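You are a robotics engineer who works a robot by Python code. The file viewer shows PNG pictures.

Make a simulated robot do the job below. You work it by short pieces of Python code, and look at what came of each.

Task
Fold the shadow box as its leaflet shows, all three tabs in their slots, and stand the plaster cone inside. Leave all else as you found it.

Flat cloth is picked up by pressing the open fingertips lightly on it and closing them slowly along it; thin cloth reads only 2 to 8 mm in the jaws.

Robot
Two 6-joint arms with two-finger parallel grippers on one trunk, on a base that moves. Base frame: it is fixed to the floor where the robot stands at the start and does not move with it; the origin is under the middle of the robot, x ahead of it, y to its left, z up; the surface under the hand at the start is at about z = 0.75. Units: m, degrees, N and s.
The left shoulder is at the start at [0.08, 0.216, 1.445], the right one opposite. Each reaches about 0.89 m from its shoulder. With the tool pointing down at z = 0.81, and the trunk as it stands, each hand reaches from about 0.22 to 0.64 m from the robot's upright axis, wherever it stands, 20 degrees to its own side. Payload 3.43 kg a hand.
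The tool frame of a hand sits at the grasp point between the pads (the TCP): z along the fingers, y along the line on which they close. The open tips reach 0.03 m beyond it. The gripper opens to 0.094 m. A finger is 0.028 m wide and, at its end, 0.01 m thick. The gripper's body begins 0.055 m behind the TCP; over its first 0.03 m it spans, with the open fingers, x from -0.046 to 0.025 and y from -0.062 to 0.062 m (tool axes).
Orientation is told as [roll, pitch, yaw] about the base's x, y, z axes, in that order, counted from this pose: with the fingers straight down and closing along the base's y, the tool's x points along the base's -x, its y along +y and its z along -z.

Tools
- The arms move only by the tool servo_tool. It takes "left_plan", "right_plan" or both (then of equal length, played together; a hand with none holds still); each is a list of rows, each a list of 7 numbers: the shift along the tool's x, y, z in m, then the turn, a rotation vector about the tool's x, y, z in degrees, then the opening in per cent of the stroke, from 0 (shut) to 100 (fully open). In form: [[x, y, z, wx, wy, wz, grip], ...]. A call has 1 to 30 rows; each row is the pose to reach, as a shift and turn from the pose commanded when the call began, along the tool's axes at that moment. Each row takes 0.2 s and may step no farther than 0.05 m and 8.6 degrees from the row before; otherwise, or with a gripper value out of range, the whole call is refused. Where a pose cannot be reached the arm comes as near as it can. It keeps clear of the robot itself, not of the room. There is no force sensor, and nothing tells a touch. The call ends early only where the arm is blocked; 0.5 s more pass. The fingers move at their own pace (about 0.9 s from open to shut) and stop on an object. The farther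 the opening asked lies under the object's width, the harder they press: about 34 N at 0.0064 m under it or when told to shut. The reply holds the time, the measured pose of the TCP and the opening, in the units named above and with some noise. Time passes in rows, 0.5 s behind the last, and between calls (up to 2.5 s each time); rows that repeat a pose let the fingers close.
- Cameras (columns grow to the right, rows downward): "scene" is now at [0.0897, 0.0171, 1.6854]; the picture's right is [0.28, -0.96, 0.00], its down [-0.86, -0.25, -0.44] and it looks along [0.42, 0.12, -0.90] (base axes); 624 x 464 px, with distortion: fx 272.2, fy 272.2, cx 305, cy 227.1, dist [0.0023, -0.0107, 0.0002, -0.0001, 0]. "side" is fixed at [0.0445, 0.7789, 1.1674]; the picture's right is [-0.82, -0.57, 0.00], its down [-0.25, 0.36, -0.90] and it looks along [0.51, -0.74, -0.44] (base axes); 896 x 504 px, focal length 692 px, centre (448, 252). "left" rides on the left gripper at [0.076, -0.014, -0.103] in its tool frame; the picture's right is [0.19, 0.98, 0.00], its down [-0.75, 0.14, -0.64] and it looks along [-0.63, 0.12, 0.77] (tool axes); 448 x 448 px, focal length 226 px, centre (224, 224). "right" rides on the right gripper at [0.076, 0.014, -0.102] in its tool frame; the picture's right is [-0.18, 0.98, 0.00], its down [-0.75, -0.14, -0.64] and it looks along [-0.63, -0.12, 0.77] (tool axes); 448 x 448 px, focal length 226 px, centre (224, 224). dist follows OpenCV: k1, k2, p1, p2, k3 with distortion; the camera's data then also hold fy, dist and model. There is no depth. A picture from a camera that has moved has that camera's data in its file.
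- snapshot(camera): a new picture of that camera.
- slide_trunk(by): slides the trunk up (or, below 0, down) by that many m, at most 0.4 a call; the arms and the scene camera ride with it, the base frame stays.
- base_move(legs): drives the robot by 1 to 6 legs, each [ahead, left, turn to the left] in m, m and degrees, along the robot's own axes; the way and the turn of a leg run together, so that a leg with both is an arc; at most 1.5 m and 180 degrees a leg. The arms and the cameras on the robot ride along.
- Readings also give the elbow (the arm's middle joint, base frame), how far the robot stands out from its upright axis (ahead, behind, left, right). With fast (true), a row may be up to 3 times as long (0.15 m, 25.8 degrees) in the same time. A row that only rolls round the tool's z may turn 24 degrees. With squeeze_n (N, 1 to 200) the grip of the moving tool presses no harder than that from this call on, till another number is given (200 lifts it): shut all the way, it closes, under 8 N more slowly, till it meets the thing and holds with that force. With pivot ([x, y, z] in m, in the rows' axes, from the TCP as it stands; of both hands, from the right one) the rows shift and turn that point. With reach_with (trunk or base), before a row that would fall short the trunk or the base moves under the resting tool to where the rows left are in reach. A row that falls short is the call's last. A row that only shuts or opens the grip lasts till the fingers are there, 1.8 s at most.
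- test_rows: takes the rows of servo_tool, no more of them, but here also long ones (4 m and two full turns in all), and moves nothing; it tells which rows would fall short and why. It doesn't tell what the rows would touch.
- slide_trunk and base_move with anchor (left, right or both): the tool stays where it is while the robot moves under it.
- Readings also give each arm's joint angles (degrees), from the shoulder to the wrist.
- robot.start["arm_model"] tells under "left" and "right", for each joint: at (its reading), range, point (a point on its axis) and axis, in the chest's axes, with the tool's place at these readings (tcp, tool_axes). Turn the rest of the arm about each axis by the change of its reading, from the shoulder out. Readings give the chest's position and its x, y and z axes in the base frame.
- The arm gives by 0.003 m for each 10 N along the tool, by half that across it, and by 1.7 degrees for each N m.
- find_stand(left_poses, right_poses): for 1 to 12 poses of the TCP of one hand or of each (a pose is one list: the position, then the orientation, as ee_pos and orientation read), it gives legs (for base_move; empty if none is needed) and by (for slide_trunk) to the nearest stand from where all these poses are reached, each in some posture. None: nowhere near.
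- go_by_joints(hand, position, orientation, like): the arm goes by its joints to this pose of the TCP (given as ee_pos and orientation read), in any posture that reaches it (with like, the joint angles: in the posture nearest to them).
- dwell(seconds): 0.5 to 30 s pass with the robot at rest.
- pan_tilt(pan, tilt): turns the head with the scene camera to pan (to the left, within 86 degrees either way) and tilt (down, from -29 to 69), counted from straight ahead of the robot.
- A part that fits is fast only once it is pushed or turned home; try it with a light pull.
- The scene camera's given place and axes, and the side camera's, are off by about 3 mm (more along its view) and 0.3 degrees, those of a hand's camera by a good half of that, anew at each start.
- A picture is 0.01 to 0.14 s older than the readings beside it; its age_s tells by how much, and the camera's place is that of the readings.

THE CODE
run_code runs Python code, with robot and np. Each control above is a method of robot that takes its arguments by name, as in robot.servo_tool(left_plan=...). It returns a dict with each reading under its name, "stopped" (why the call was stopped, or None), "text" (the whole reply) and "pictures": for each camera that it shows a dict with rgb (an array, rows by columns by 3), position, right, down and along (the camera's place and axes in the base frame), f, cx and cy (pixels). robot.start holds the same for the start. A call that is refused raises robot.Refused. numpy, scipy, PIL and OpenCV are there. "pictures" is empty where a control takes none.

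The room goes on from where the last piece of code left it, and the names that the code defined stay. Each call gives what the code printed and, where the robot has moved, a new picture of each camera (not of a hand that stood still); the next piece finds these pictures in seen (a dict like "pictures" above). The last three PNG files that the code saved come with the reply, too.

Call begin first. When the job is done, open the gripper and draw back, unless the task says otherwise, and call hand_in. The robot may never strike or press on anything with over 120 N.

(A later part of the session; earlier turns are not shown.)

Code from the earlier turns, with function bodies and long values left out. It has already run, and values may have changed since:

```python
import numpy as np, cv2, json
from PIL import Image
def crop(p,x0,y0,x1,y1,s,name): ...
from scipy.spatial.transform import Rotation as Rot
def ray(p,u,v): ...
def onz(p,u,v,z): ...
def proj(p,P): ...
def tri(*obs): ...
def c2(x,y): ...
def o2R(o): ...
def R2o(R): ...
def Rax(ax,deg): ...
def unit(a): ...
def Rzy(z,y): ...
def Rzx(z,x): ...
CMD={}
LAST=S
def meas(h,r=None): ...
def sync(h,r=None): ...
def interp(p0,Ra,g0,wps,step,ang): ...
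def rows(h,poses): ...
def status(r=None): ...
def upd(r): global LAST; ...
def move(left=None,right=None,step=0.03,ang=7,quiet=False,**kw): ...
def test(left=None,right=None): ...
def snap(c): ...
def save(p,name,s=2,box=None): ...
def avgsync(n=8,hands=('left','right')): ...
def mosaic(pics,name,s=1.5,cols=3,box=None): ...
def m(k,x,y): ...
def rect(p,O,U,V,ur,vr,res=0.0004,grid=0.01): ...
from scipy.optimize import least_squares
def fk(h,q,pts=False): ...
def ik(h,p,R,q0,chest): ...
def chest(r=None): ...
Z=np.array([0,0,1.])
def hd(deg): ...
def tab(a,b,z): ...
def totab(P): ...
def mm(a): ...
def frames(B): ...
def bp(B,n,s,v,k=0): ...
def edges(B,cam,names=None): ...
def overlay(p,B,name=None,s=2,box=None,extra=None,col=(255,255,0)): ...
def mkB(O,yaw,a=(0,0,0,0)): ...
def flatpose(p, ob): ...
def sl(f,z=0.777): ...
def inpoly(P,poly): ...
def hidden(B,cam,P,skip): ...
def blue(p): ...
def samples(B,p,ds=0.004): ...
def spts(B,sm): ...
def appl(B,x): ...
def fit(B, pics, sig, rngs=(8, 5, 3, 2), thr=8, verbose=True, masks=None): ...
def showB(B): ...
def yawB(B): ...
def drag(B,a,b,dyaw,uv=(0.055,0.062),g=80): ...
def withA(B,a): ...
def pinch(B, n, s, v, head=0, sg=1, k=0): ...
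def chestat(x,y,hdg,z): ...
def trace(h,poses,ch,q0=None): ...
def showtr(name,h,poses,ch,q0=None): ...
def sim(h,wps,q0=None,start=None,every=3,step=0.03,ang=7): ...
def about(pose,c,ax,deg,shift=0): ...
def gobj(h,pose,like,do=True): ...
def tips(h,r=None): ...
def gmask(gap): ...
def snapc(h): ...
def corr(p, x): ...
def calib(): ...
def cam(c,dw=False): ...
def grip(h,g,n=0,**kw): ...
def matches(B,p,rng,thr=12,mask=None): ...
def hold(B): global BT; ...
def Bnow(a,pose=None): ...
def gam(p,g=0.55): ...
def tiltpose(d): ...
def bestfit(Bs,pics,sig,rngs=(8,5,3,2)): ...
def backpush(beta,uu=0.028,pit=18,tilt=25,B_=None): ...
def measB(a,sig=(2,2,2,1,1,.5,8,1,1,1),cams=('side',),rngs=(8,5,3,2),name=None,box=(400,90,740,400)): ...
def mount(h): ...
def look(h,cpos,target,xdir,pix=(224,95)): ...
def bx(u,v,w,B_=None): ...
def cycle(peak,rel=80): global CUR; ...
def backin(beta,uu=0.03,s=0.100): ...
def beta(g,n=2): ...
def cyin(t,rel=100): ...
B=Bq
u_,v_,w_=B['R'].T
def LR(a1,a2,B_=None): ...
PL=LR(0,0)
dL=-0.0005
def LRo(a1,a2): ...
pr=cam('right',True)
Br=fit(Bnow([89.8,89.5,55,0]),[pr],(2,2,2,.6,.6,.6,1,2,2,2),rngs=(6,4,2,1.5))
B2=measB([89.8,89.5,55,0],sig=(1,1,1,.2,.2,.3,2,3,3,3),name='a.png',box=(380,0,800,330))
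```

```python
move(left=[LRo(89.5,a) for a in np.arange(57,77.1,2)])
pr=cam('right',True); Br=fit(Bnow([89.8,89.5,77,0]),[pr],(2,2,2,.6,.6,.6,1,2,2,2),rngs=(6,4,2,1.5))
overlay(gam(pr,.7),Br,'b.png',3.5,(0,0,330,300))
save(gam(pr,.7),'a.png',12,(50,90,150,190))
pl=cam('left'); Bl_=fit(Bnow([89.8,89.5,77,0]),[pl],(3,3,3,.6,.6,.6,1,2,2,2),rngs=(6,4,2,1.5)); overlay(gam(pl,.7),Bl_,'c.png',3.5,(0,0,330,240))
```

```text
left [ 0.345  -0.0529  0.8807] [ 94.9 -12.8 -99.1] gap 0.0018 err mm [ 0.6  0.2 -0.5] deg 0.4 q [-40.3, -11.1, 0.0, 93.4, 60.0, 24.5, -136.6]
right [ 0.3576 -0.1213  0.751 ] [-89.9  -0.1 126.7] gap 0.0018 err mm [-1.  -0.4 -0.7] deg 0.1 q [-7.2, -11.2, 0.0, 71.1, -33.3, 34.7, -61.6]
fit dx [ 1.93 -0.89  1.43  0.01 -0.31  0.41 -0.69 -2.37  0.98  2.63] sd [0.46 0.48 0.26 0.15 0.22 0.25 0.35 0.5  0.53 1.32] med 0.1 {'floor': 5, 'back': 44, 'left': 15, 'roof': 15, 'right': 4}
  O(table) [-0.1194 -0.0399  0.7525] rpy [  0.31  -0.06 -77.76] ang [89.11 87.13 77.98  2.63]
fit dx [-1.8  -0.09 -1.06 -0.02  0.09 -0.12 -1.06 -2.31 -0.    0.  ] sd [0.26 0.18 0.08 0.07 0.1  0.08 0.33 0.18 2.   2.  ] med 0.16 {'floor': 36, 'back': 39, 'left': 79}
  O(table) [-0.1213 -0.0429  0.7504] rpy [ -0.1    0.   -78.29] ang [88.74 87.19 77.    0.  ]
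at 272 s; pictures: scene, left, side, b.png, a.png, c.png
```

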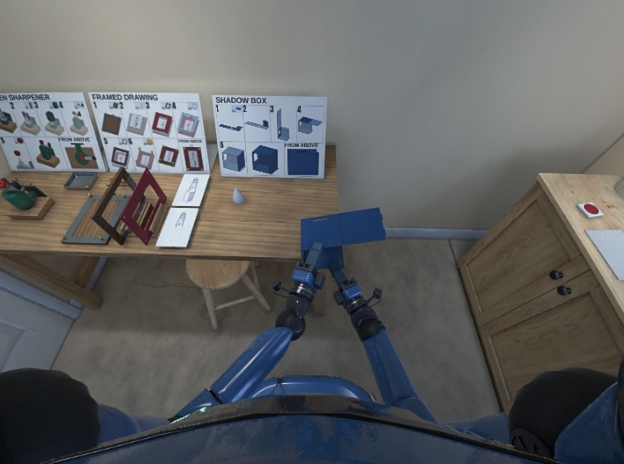

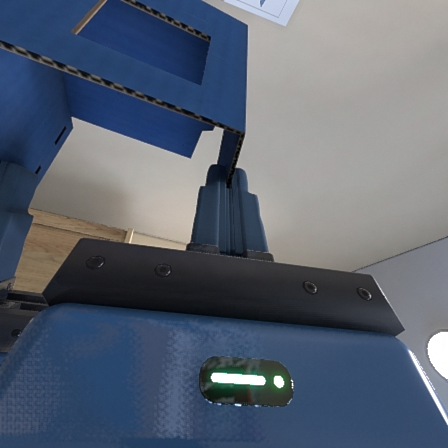

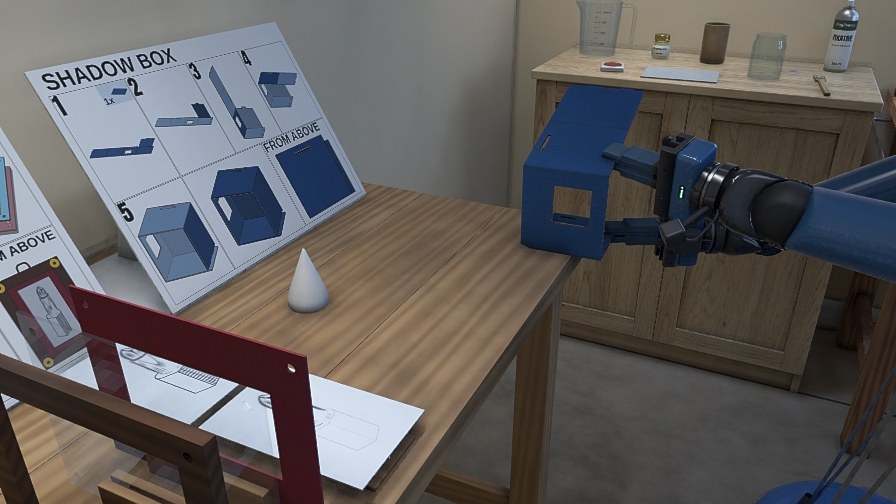

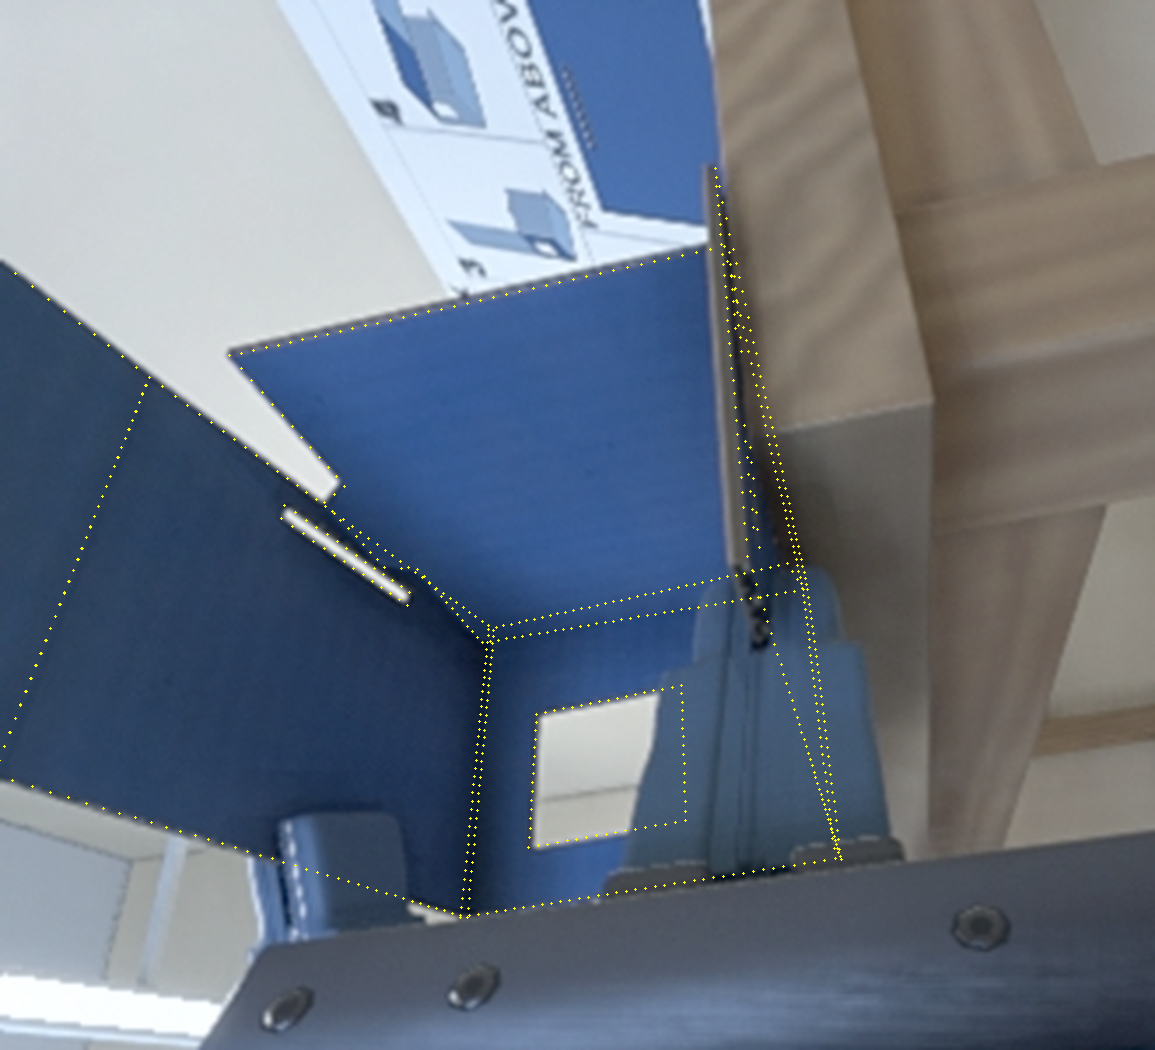

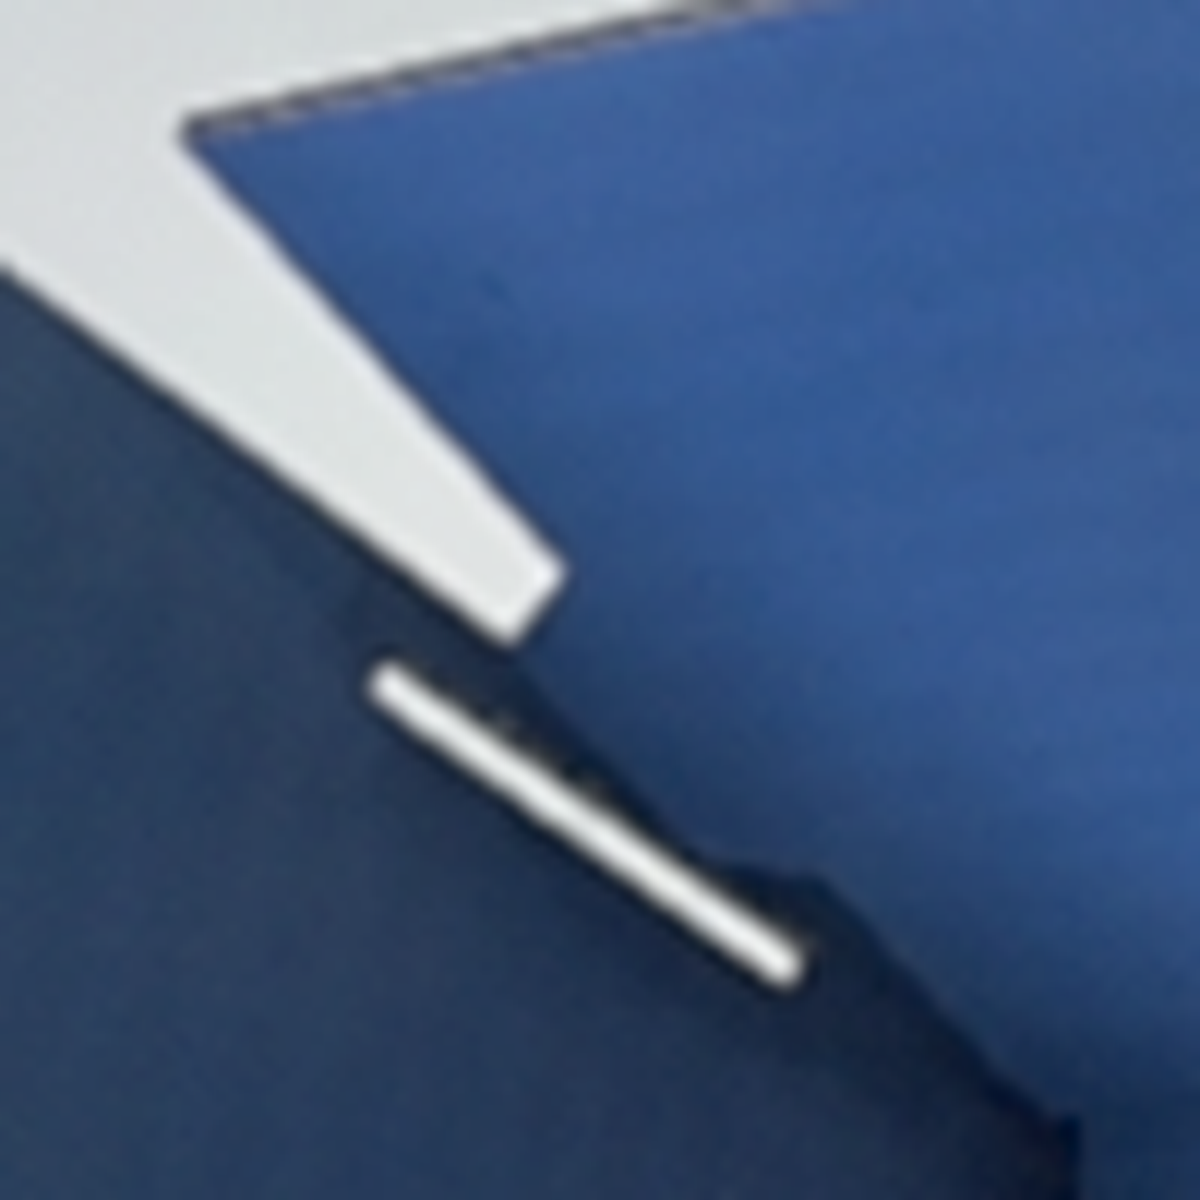

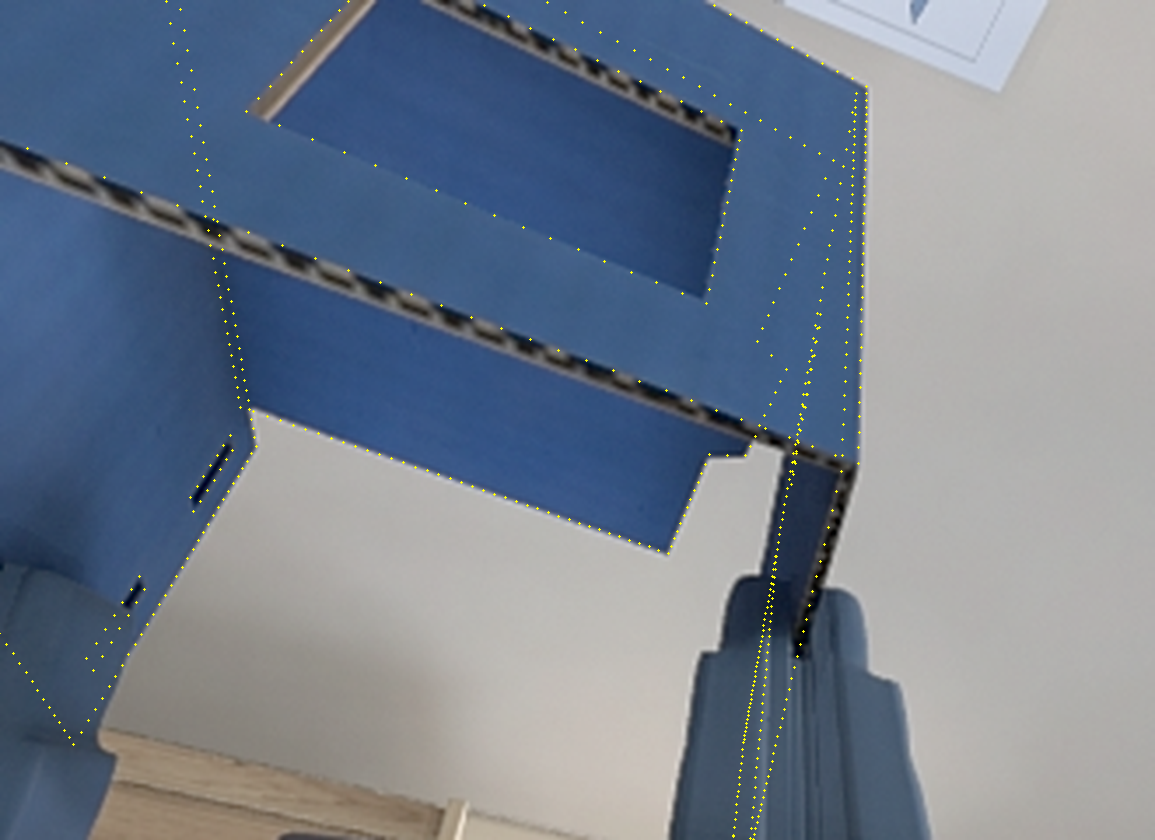

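```python
DU=0.0
def LRs(a2,du=None,dw=0):
    p,R=LRo(89.5,a2); return p+(DU if du is None else du)*u_+dw*w_,R
def both(a,name=None,rngs=(5,3,2,1.5)):
    global pr,pl,Br,Bl_
    pr=cam('right',True); pl=cam('left')
    Br=fit(Bnow(a),[pr],(2,2,2,.4,.4,.4,1,2,2,0.5),rngs=rngs,verbose=False); Bl_=fit(Bnow(a),[pl],(3,3,3,.4,.4,.4,1,2,2,0.5),rngs=rngs,verbose=False)
    print('R',np.round(Br['a'],2),'L',np.round(Bl_['a'],2),'left err',np.round((meas('left')[0]-CMD['left'][0])@B['R']*1000,1),np.round(np.degrees(Rot.from_matrix(meas('left')[1]@CMD['left'][1].T).as_rotvec())@B['R'],2))
    return {'rgb':np.array(Image.fromarray(gam(pr,.6)['rgb']).crop((55,90,145,185)))}
DU=0.004
move(left=[LRs(77)],step=0.001,quiet=True)
ims=[both([89.5,89,77,0])]
for a2 in (78.5,80,81,82):
    move(left=[LRs(a2)],ang=0.5,quiet=True); ims.append(both([89.5,89,a2,0]))
mosaic(ims,'a.png',5.5,3)
```

```text
R [89.24 88.71 76.32  0.  ] L [88.07 87.63 78.23  0.  ] left err [-0.6  0.4 -0.3] [ 0.14 -0.19 -0.36]
R [88.98 88.99 77.73  0.1 ] L [88.85 89.06 78.08  0.  ] left err [-0.4  0.   0.9] [ 0.27 -0.24 -0.25]
R [89.1  88.85 79.4   0.08] L [88.87 88.97 80.    0.  ] left err [-0.9 -0.4 -0.7] [ 0.08 -0.28 -0.09]
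R [88.98 89.22 80.19  0.  ] L [88.84 89.12 81.    0.  ] left err [ 0.3 -0.2  0.3] [ 0.22 -0.06 -0.24]
R [88.93 89.29 80.36  0.06] L [88.93 89.09 80.62  0.  ] left err [ 0.5 -0.3  1.2] [ 0.35 -0.68 -0.24]
at 278 s; pictures: scene, left, side, a.png
```

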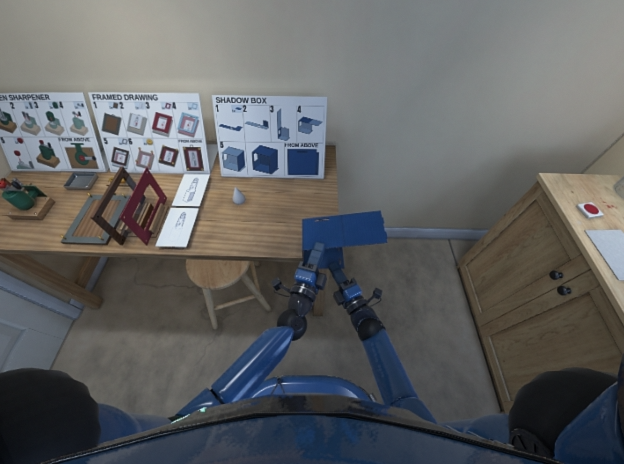

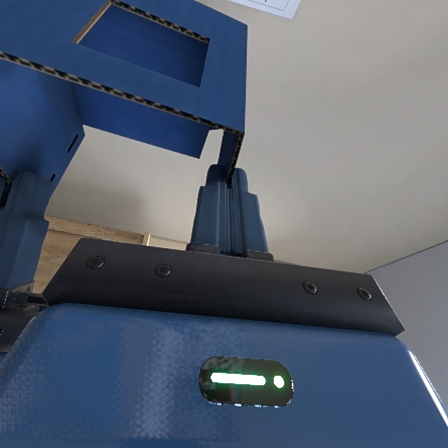

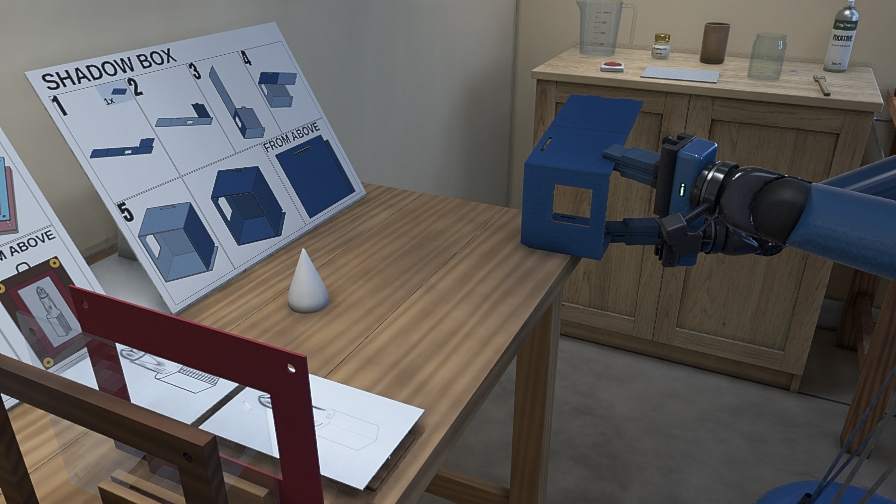

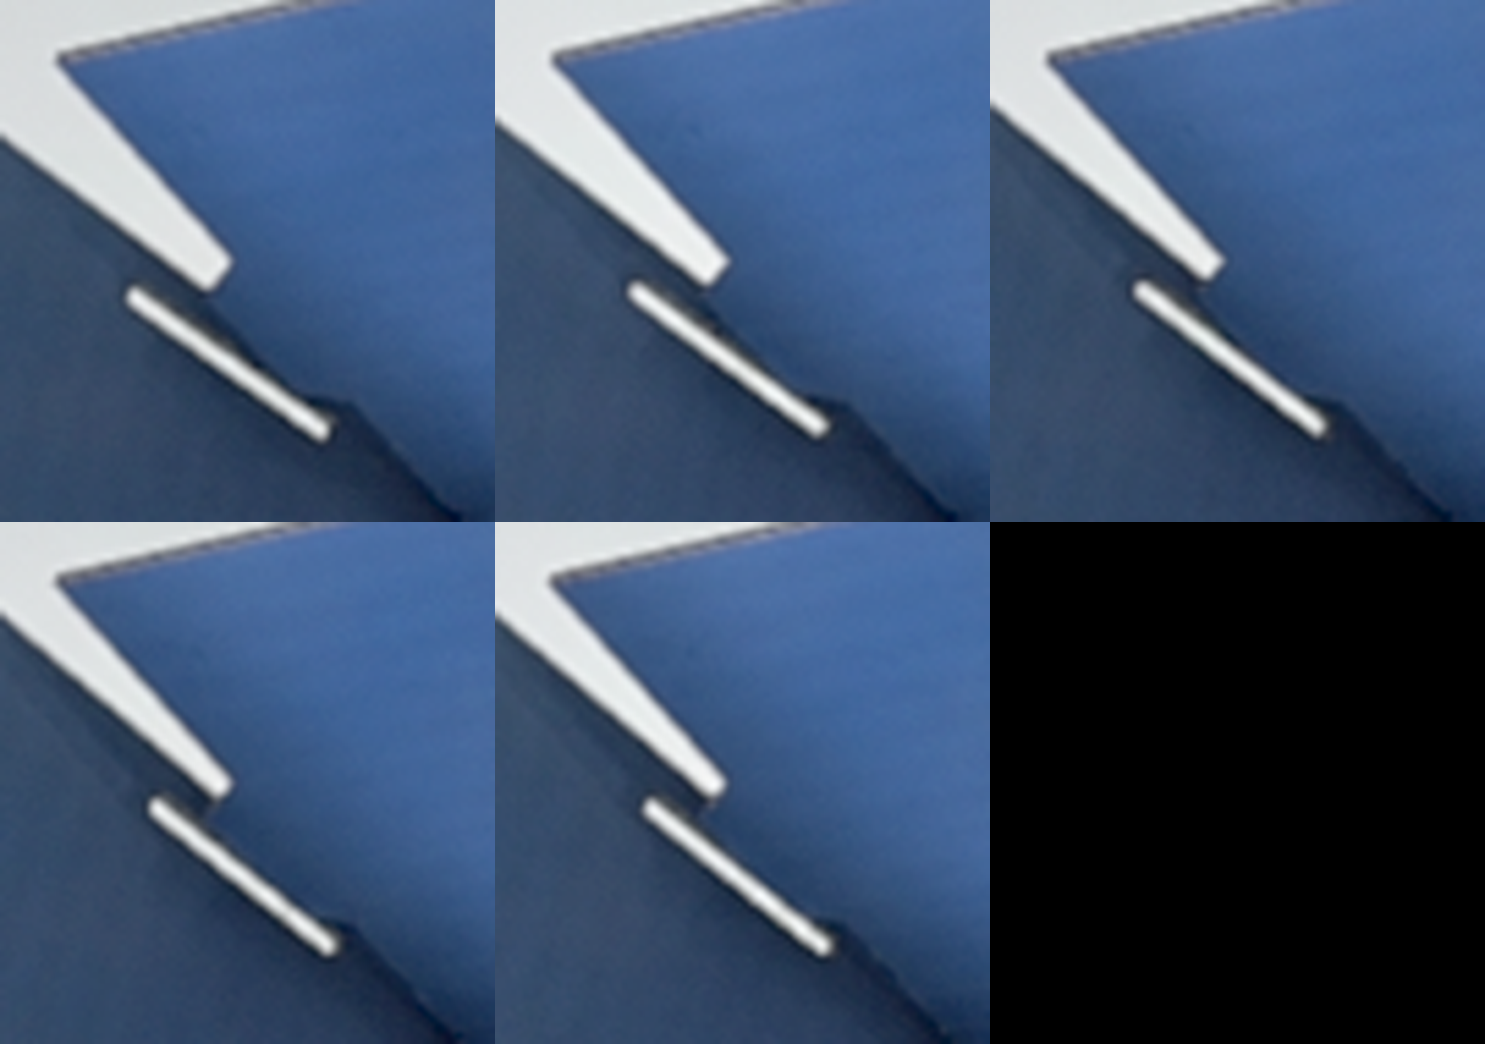

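```python
move(left=[LRs(79)],ang=1,quiet=True)
ims=[both([89,89,78.3,0])]
for dv in (0.003,-0.003,0):
    p,R=LRs(79); move(left=[(p+dv*v_,R)],step=0.001,quiet=True); ims.append(both([89,89,78.3,0]))
    print('   right err',np.round((meas('right')[0]-CMD['right'][0])@B['R']*1000,1))
mosaic(ims,'a.png',6,2)
```

```text
R [89.05 89.2  78.52  0.3 ] L [88.79 89.28 78.3   0.  ] left err [ 1.  -0.7  0.9] [-0.    0.21 -0.17]
R [89.1  89.32 78.26  2.82] L [88.72 89.3  78.3   0.  ] left err [ 0.1 -2.   0.3] [ 0.09  0.18 -0.25]
   right err [0.2 0.7 1.3]
R [89.24 89.11 77.94  0.  ] L [88.87 89.11 78.7   0.  ] left err [ 0.3  0.1 -0.3] [ 0.18  0.14 -0.03]
   right err [ 1.6 -0.6 -0.9]
R [89.18 89.23 78.26  0.06] L [88.97 86.46 78.03  0.  ] left err [ 1.8  0.1 -0.2] [-0.07  0.03 -0.27]
   right err [ 0.1 -0.4  0.2]
at 284 s; pictures: scene, side, a.png
```

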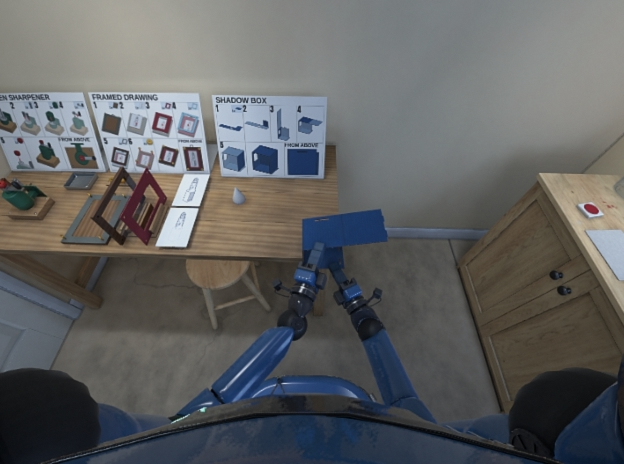

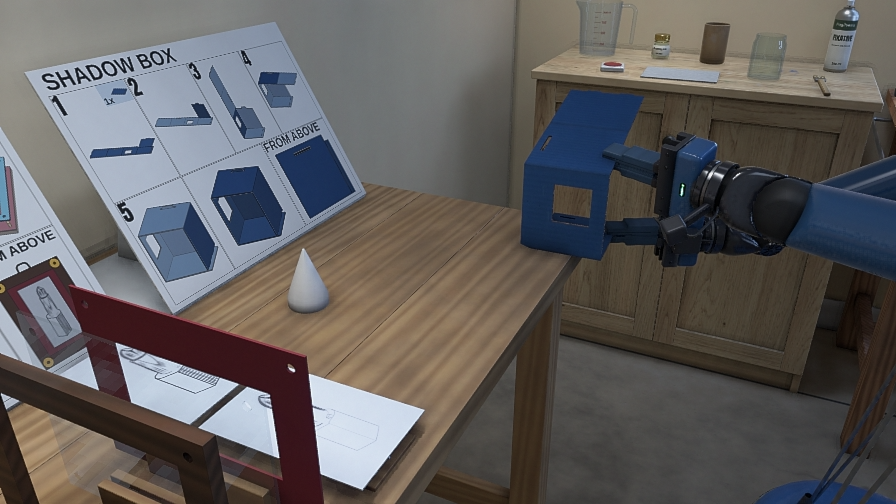

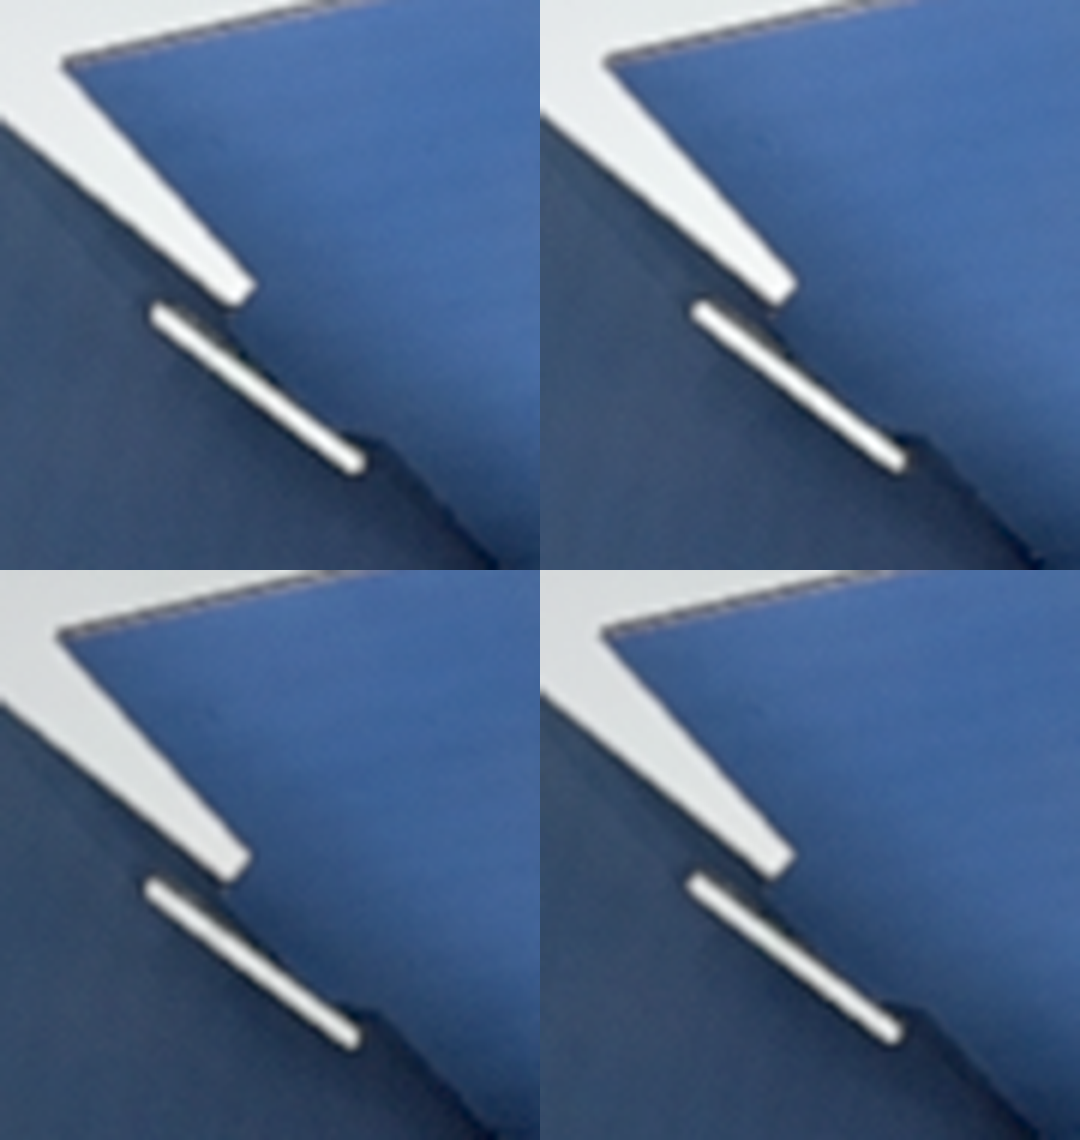

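```python
B=Bnow([89,89.2,78.3,0]); Bfix=B
def Bnow(a,pose=None): return withA(Bfix,a)
def cage(dv,head=58,w=0.075,gap=0.019,dep=0.011):
    z=np.cos(np.radians(head))*v_-np.sin(np.radians(head))*u_
    R=Rzx(z,-Z); yb=R[:,1]*np.sign(R[:,1]@v_)   # towards the rear finger
    E=bx(0.1175,0.1015+dv,w)
    return E-yb*gap/2-z*(0.03-dep),R
A_=(CMD['right'][0]-0.05*CMD['right'][1][:,2],CMD['right'][1])
C_=(cage(0.006)[0]-0.04*cage(0)[1][:,2],cage(0)[1])
B_=(bx(0.19,0.0,0.05),cage(0,50)[1])
q=sim('right',[A_,B_,C_,cage(0.006),cage(-0.002)])
test(right=[A_,B_,C_,cage(0.006),cage(-0.002)])
grip('right',20,1,quiet=True)
im0=both([89,89.2,78.3,0])
move(right=[A_],step=0.008)
pl=cam('left',True); Bl_=fit(Bnow([89,89.2,78.3,0]),[pl],(3,3,3,.4,.4,.4,1,2,2,0.5),rngs=(5,3,2,1.5)); overlay(gam(pl,.7),Bl_,'c.png',3.5,(0,0,330,240))
```

```text
right err 0.0 max step 13.8 [[-5, -15, 74, -36, 37, -60], [4, -18, 79, -56, 40, -30], [11, -15, 82, -74, 47, 4], [17, -12, 81, -83, 57, 30], [21, -7, 78, -85, 67, 51], [23, -1, 72, -84, 75, 70], [17, 11, 61, -85, 76, 72], [11, 12, 60, -84, 71, 71]]
every row is in reach
R [89.06 89.38 78.33  0.15] L [88.91 86.39 88.39  0.  ] left err [ 1.8  0.  -0.3] [-0.07  0.03 -0.27]
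left [ 0.3456 -0.059   0.8796] [ 93.9 -10.8 -98.8] gap 0.0018 err mm [ 0.3 -1.7 -0.3] deg 0.3 q [-41.0, -10.8, 0.0, 93.5, 63.7, 24.4, -142.4]
right [ 0.3183 -0.15    0.7501] [-90.    0.  126.8] gap 0.0187 err mm [-0.2  0.8 -1.6] deg 0.1 q [-2.2, -17.8, 0.0, 76.1, -39.4, 38.7, -57.3]
fit dx [ -1.96  -1.68  -1.7    0.1    0.16  -0.04  -0.1    0.28 101.63   0.  ] sd [0.2  0.18 0.06 0.07 0.07 0.04 0.22 0.15 0.09 0.5 ] med 0.11 {'floor': 59, 'back': 34, 'left': 82, 'roof': 58}
  O(table) [-0.1197 -0.0434  0.75  ] rpy [ -0.14   0.13 -78.21] ang [ 88.9   89.48 179.93   0.  ]
at 288 s; pictures: scene, right, side, c.png
```

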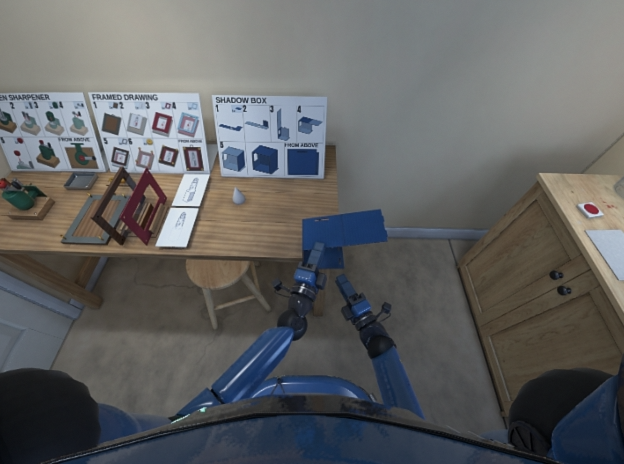

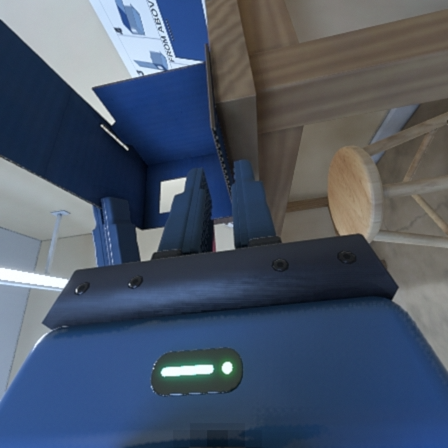

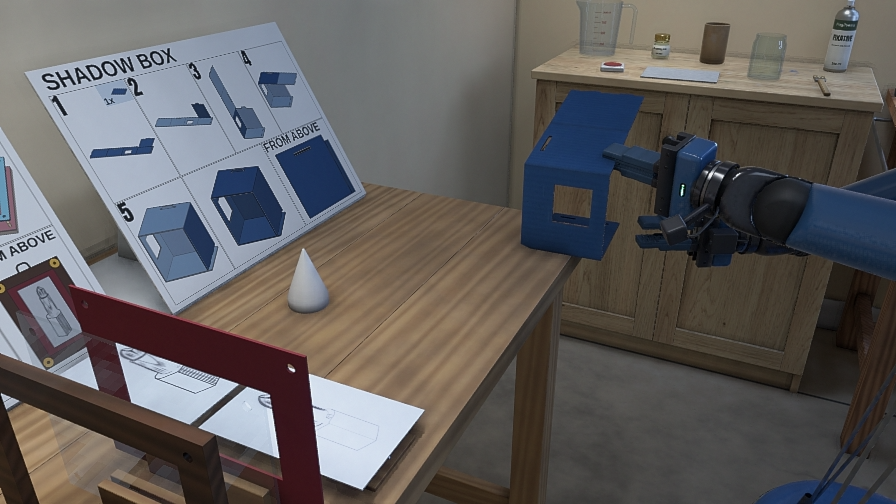

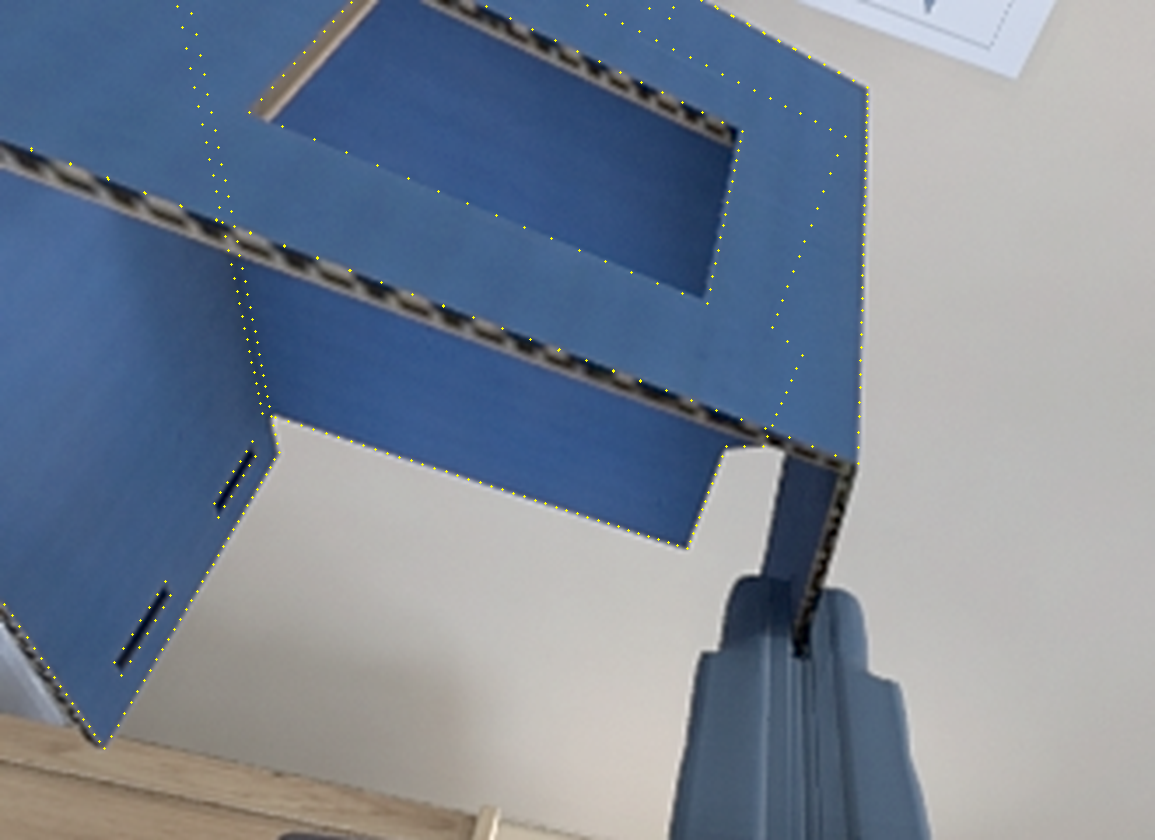

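```python
def fit(B,pics,sig,rngs=(8,5,3,2),thr=8,verbose=True,masks=None):
    sig=np.array(sig,float); fr=np.where(sig>0)[0]; x=np.zeros(10)
    for rng in rngs:
        Bc=appl(B,x); M=[(p,)+matches(Bc,p,rng,thr,masks[i] if masks else None) for i,p in enumerate(pics)]; M=[m_ for m_ in M if len(m_[1])]
        c=max(0.4,rng/5)
        def f(y):
            xx=np.zeros(10);xx[fr]=y;Bc=appl(B,xx)
            r=np.concatenate([((proj(p,spts(Bc,sm))-q)*nr).sum(1) for p,sm,q,nr in M])
            return np.r_[np.sign(r)*c*np.sqrt(np.log1p((r/c)**2)),y/sig[fr]*0.5]
        s=least_squares(f,x[fr],max_nfev=25); x[fr]=s.x
    Bn=appl(B,x)
    if verbose:
        r=s.fun[:-len(fr)]; cnt={}
        for m_ in M:
            for s_ in m_[1]: cnt[s_[0]]=cnt.get(s_[0],0)+1
        sdv=np.zeros(10); sdv[fr]=np.sqrt(np.diag(np.linalg.pinv(s.jac.T@s.jac)))*0.5
        print('fit dx',np.round(x,2),'sd',np.round(sdv,2),'med',round(float(np.median(np.abs(r))),2),cnt); showB(Bn)
    return Bn
move(right=[B_,C_],step=0.02,ang=6)
pr=cam('right',True); Br=fit(Bnow([89,89.2,78.3,0]),[pr],(3,3,3,.4,.4,.4,1,1,2,2),rngs=(6,4,2,1.5))
overlay(gam(pr,.7),Br,'a.png',3.5,(0,0,448,260)); save(gam(pr,.7),'b.png',5,(120,0,340,240))
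```

```text
left [ 0.3456 -0.059   0.8796] [ 93.9 -10.7 -98.8] gap 0.0018 err mm [ 0.3 -1.7 -0.3] deg 0.3 q [-41.0, -10.8, 0.0, 93.5, 63.7, 24.4, -142.3]
right [ 0.4499 -0.1598  0.8268] [147.7 -89.9 -77.8] gap 0.0187 err mm [ 0.5 -1.3  0.4] deg 0.1 q [16.6, 11.0, 0.0, 61.6, -85.4, 76.0, 72.0]
fit dx [ 2.51 -0.15  3.29  0.92  0.19 -0.1   1.03 -2.8   0.    0.  ] sd [0.24 0.68 0.04 0.04 0.06 0.33 0.21 0.41 2.   2.  ] med 0.12 {'floor': 62, 'back': 18, 'left': 55}
  O(table) [-0.1205 -0.0387  0.7557] rpy [  0.     0.94 -78.27] ang [90.03 86.4  78.3   0.  ]
at 293 s; pictures: scene, right, side, a.png, b.png
```

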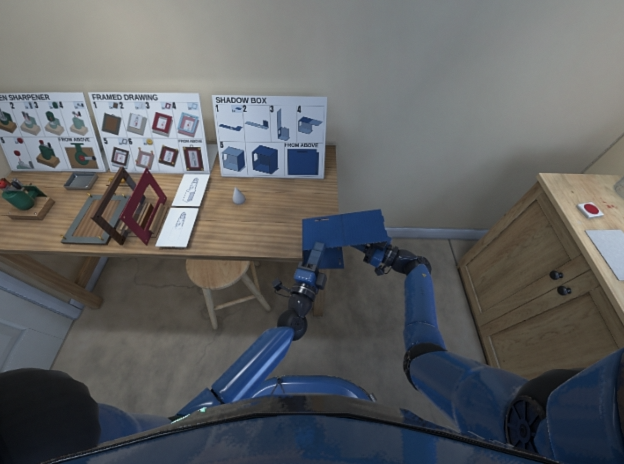

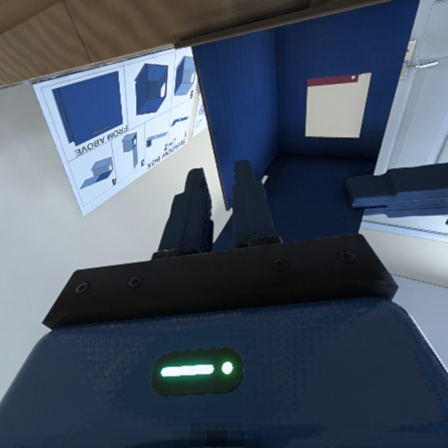

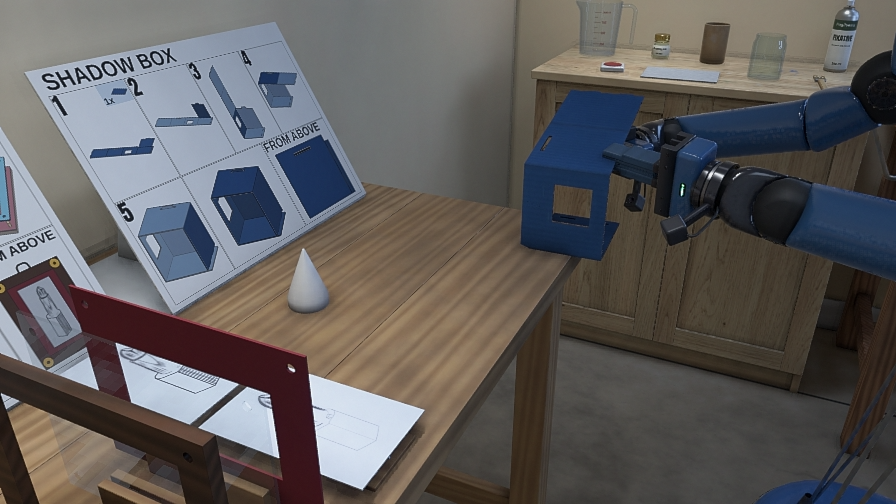

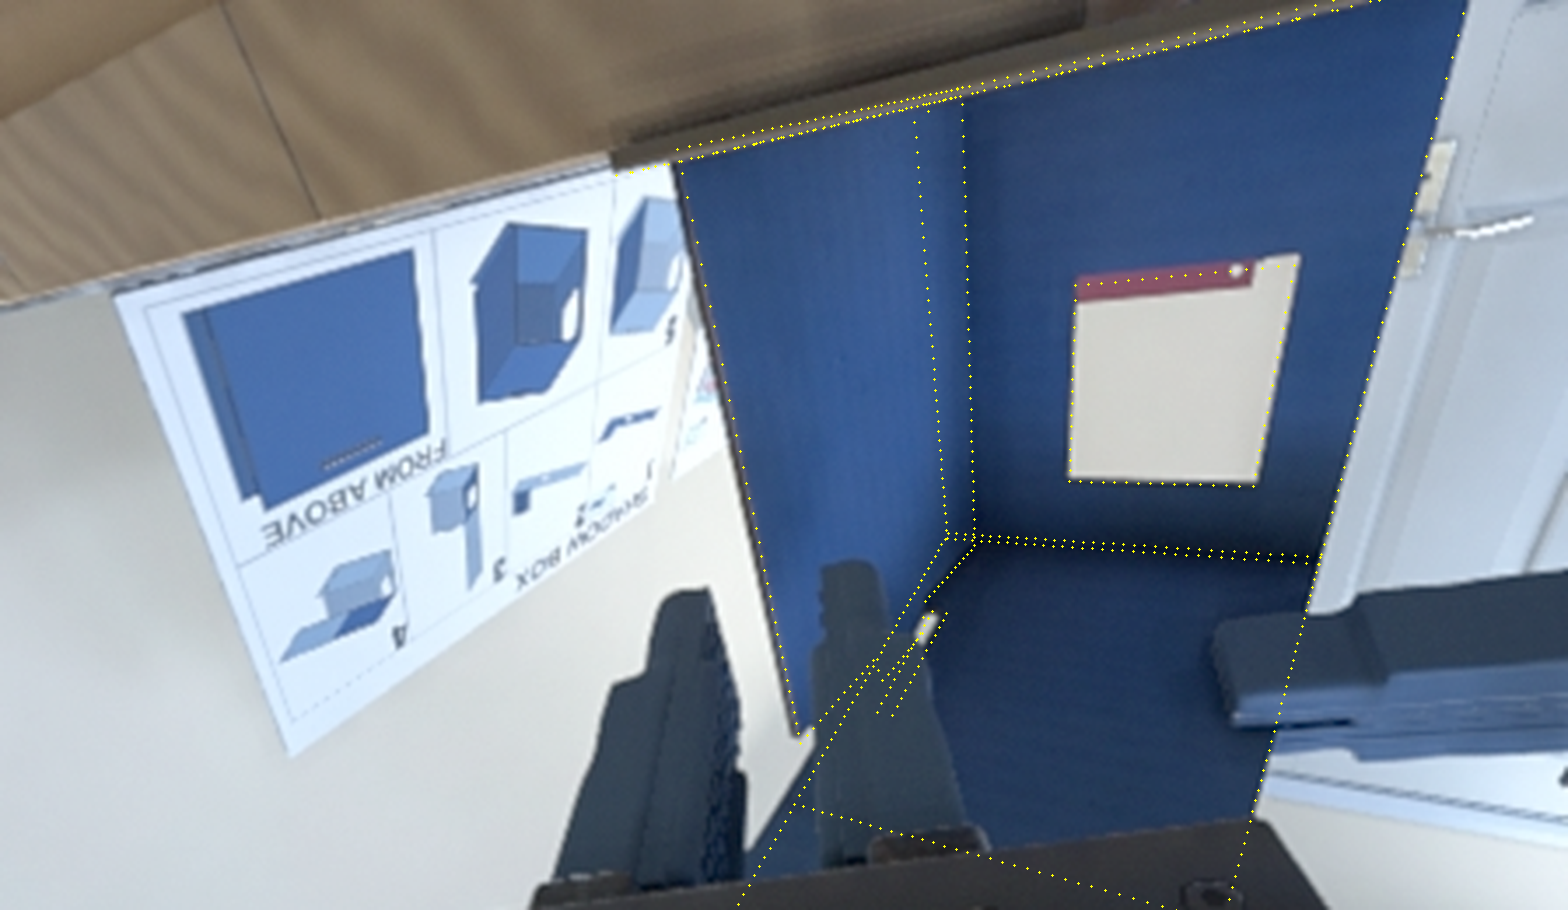

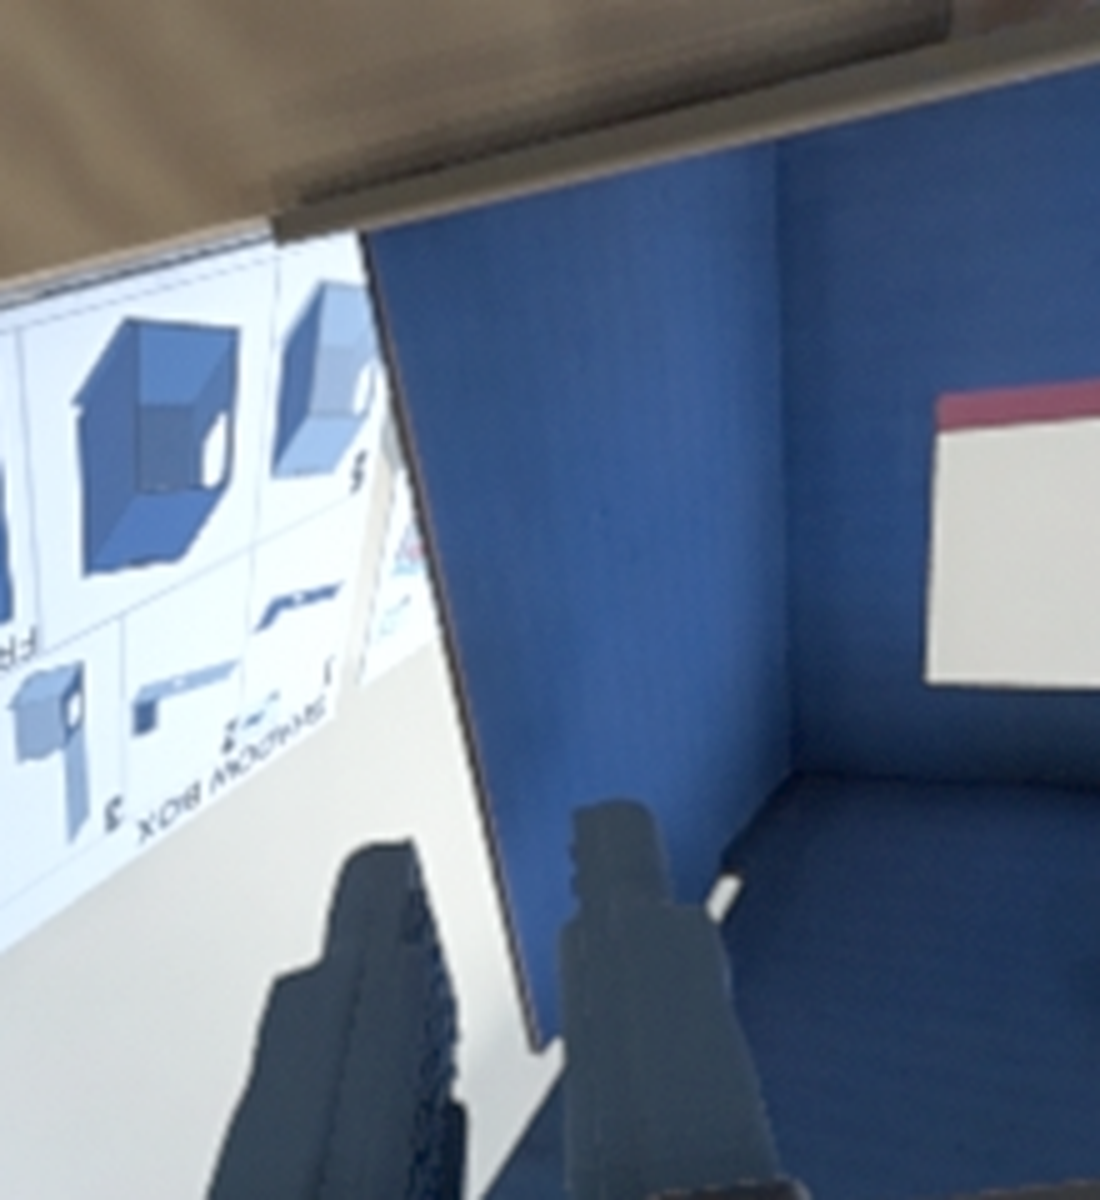

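```python
G=62; GAP=0.058
def cg(dv): return cage(dv,58,0.088,GAP,0.011)
move(right=[(cg(0.008)[0]-0.04*cg(0)[1][:,2],cg(0)[1],G)],step=0.006,quiet=True)
move(right=[cg(0.008)],step=0.006)
def lb(a=(89.3,89.3,79,0),verbose=False):
    global pl,Bl_
    pl=cam('left',True); Bl_=fit(Bnow(a),[pl],(3,3,3,.3,.3,.3,1,2,0,0),rngs=(4,2,1.5),verbose=verbose); return np.round(Bl_['a'][:2],2)
print(lb(verbose=True))
pr=cam('right')
ex=np.array([cg(0)[0]+cg(0)[1]@np.array([0,0,0])]+[bx(0.1175,0.1015+0.0018*w/0.1,w) for w in (0.02,0.05,0.074,0.102,0.1177)])
overlay(gam(pr,.6),None,'a.png',4.5,(110,0,370,260),extra=ex)
overlay(gam(pl,.7),Bl_,'c.png',3.5,(0,0,330,240))
```

```text
left [ 0.3457 -0.059   0.8796] [ 93.9 -10.8 -98.8] gap 0.0018 err mm [ 0.4 -1.7 -0.3] deg 0.3 q [-41.0, -10.8, 0.0, 93.5, 63.7, 24.4, -142.3]
right [ 0.4476 -0.1136  0.8389] [158.5 -89.8 -88.6] gap 0.0582 err mm [ 0.7  0.3 -0.5] deg 0.2 q [10.0, 9.2, 0.0, 66.4, -84.3, 69.4, 74.5]
fit dx [-0.19 -1.36 -1.56  0.52  0.31 -0.   -0.42 -2.14  0.    0.  ] sd [0.66 0.35 0.16 0.06 0.08 0.16 0.31 0.41 0.   0.  ] med 0.1 {'floor': 47, 'back': 24, 'left': 6, 'roof': 27}
  O(table) [-0.1197 -0.0416  0.7506] rpy [ -0.2    0.57 -78.17] ang [88.88 87.16 79.    0.  ]
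[88.88 87.16]
at 297 s; pictures: scene, right, side, a.png, c.png
```

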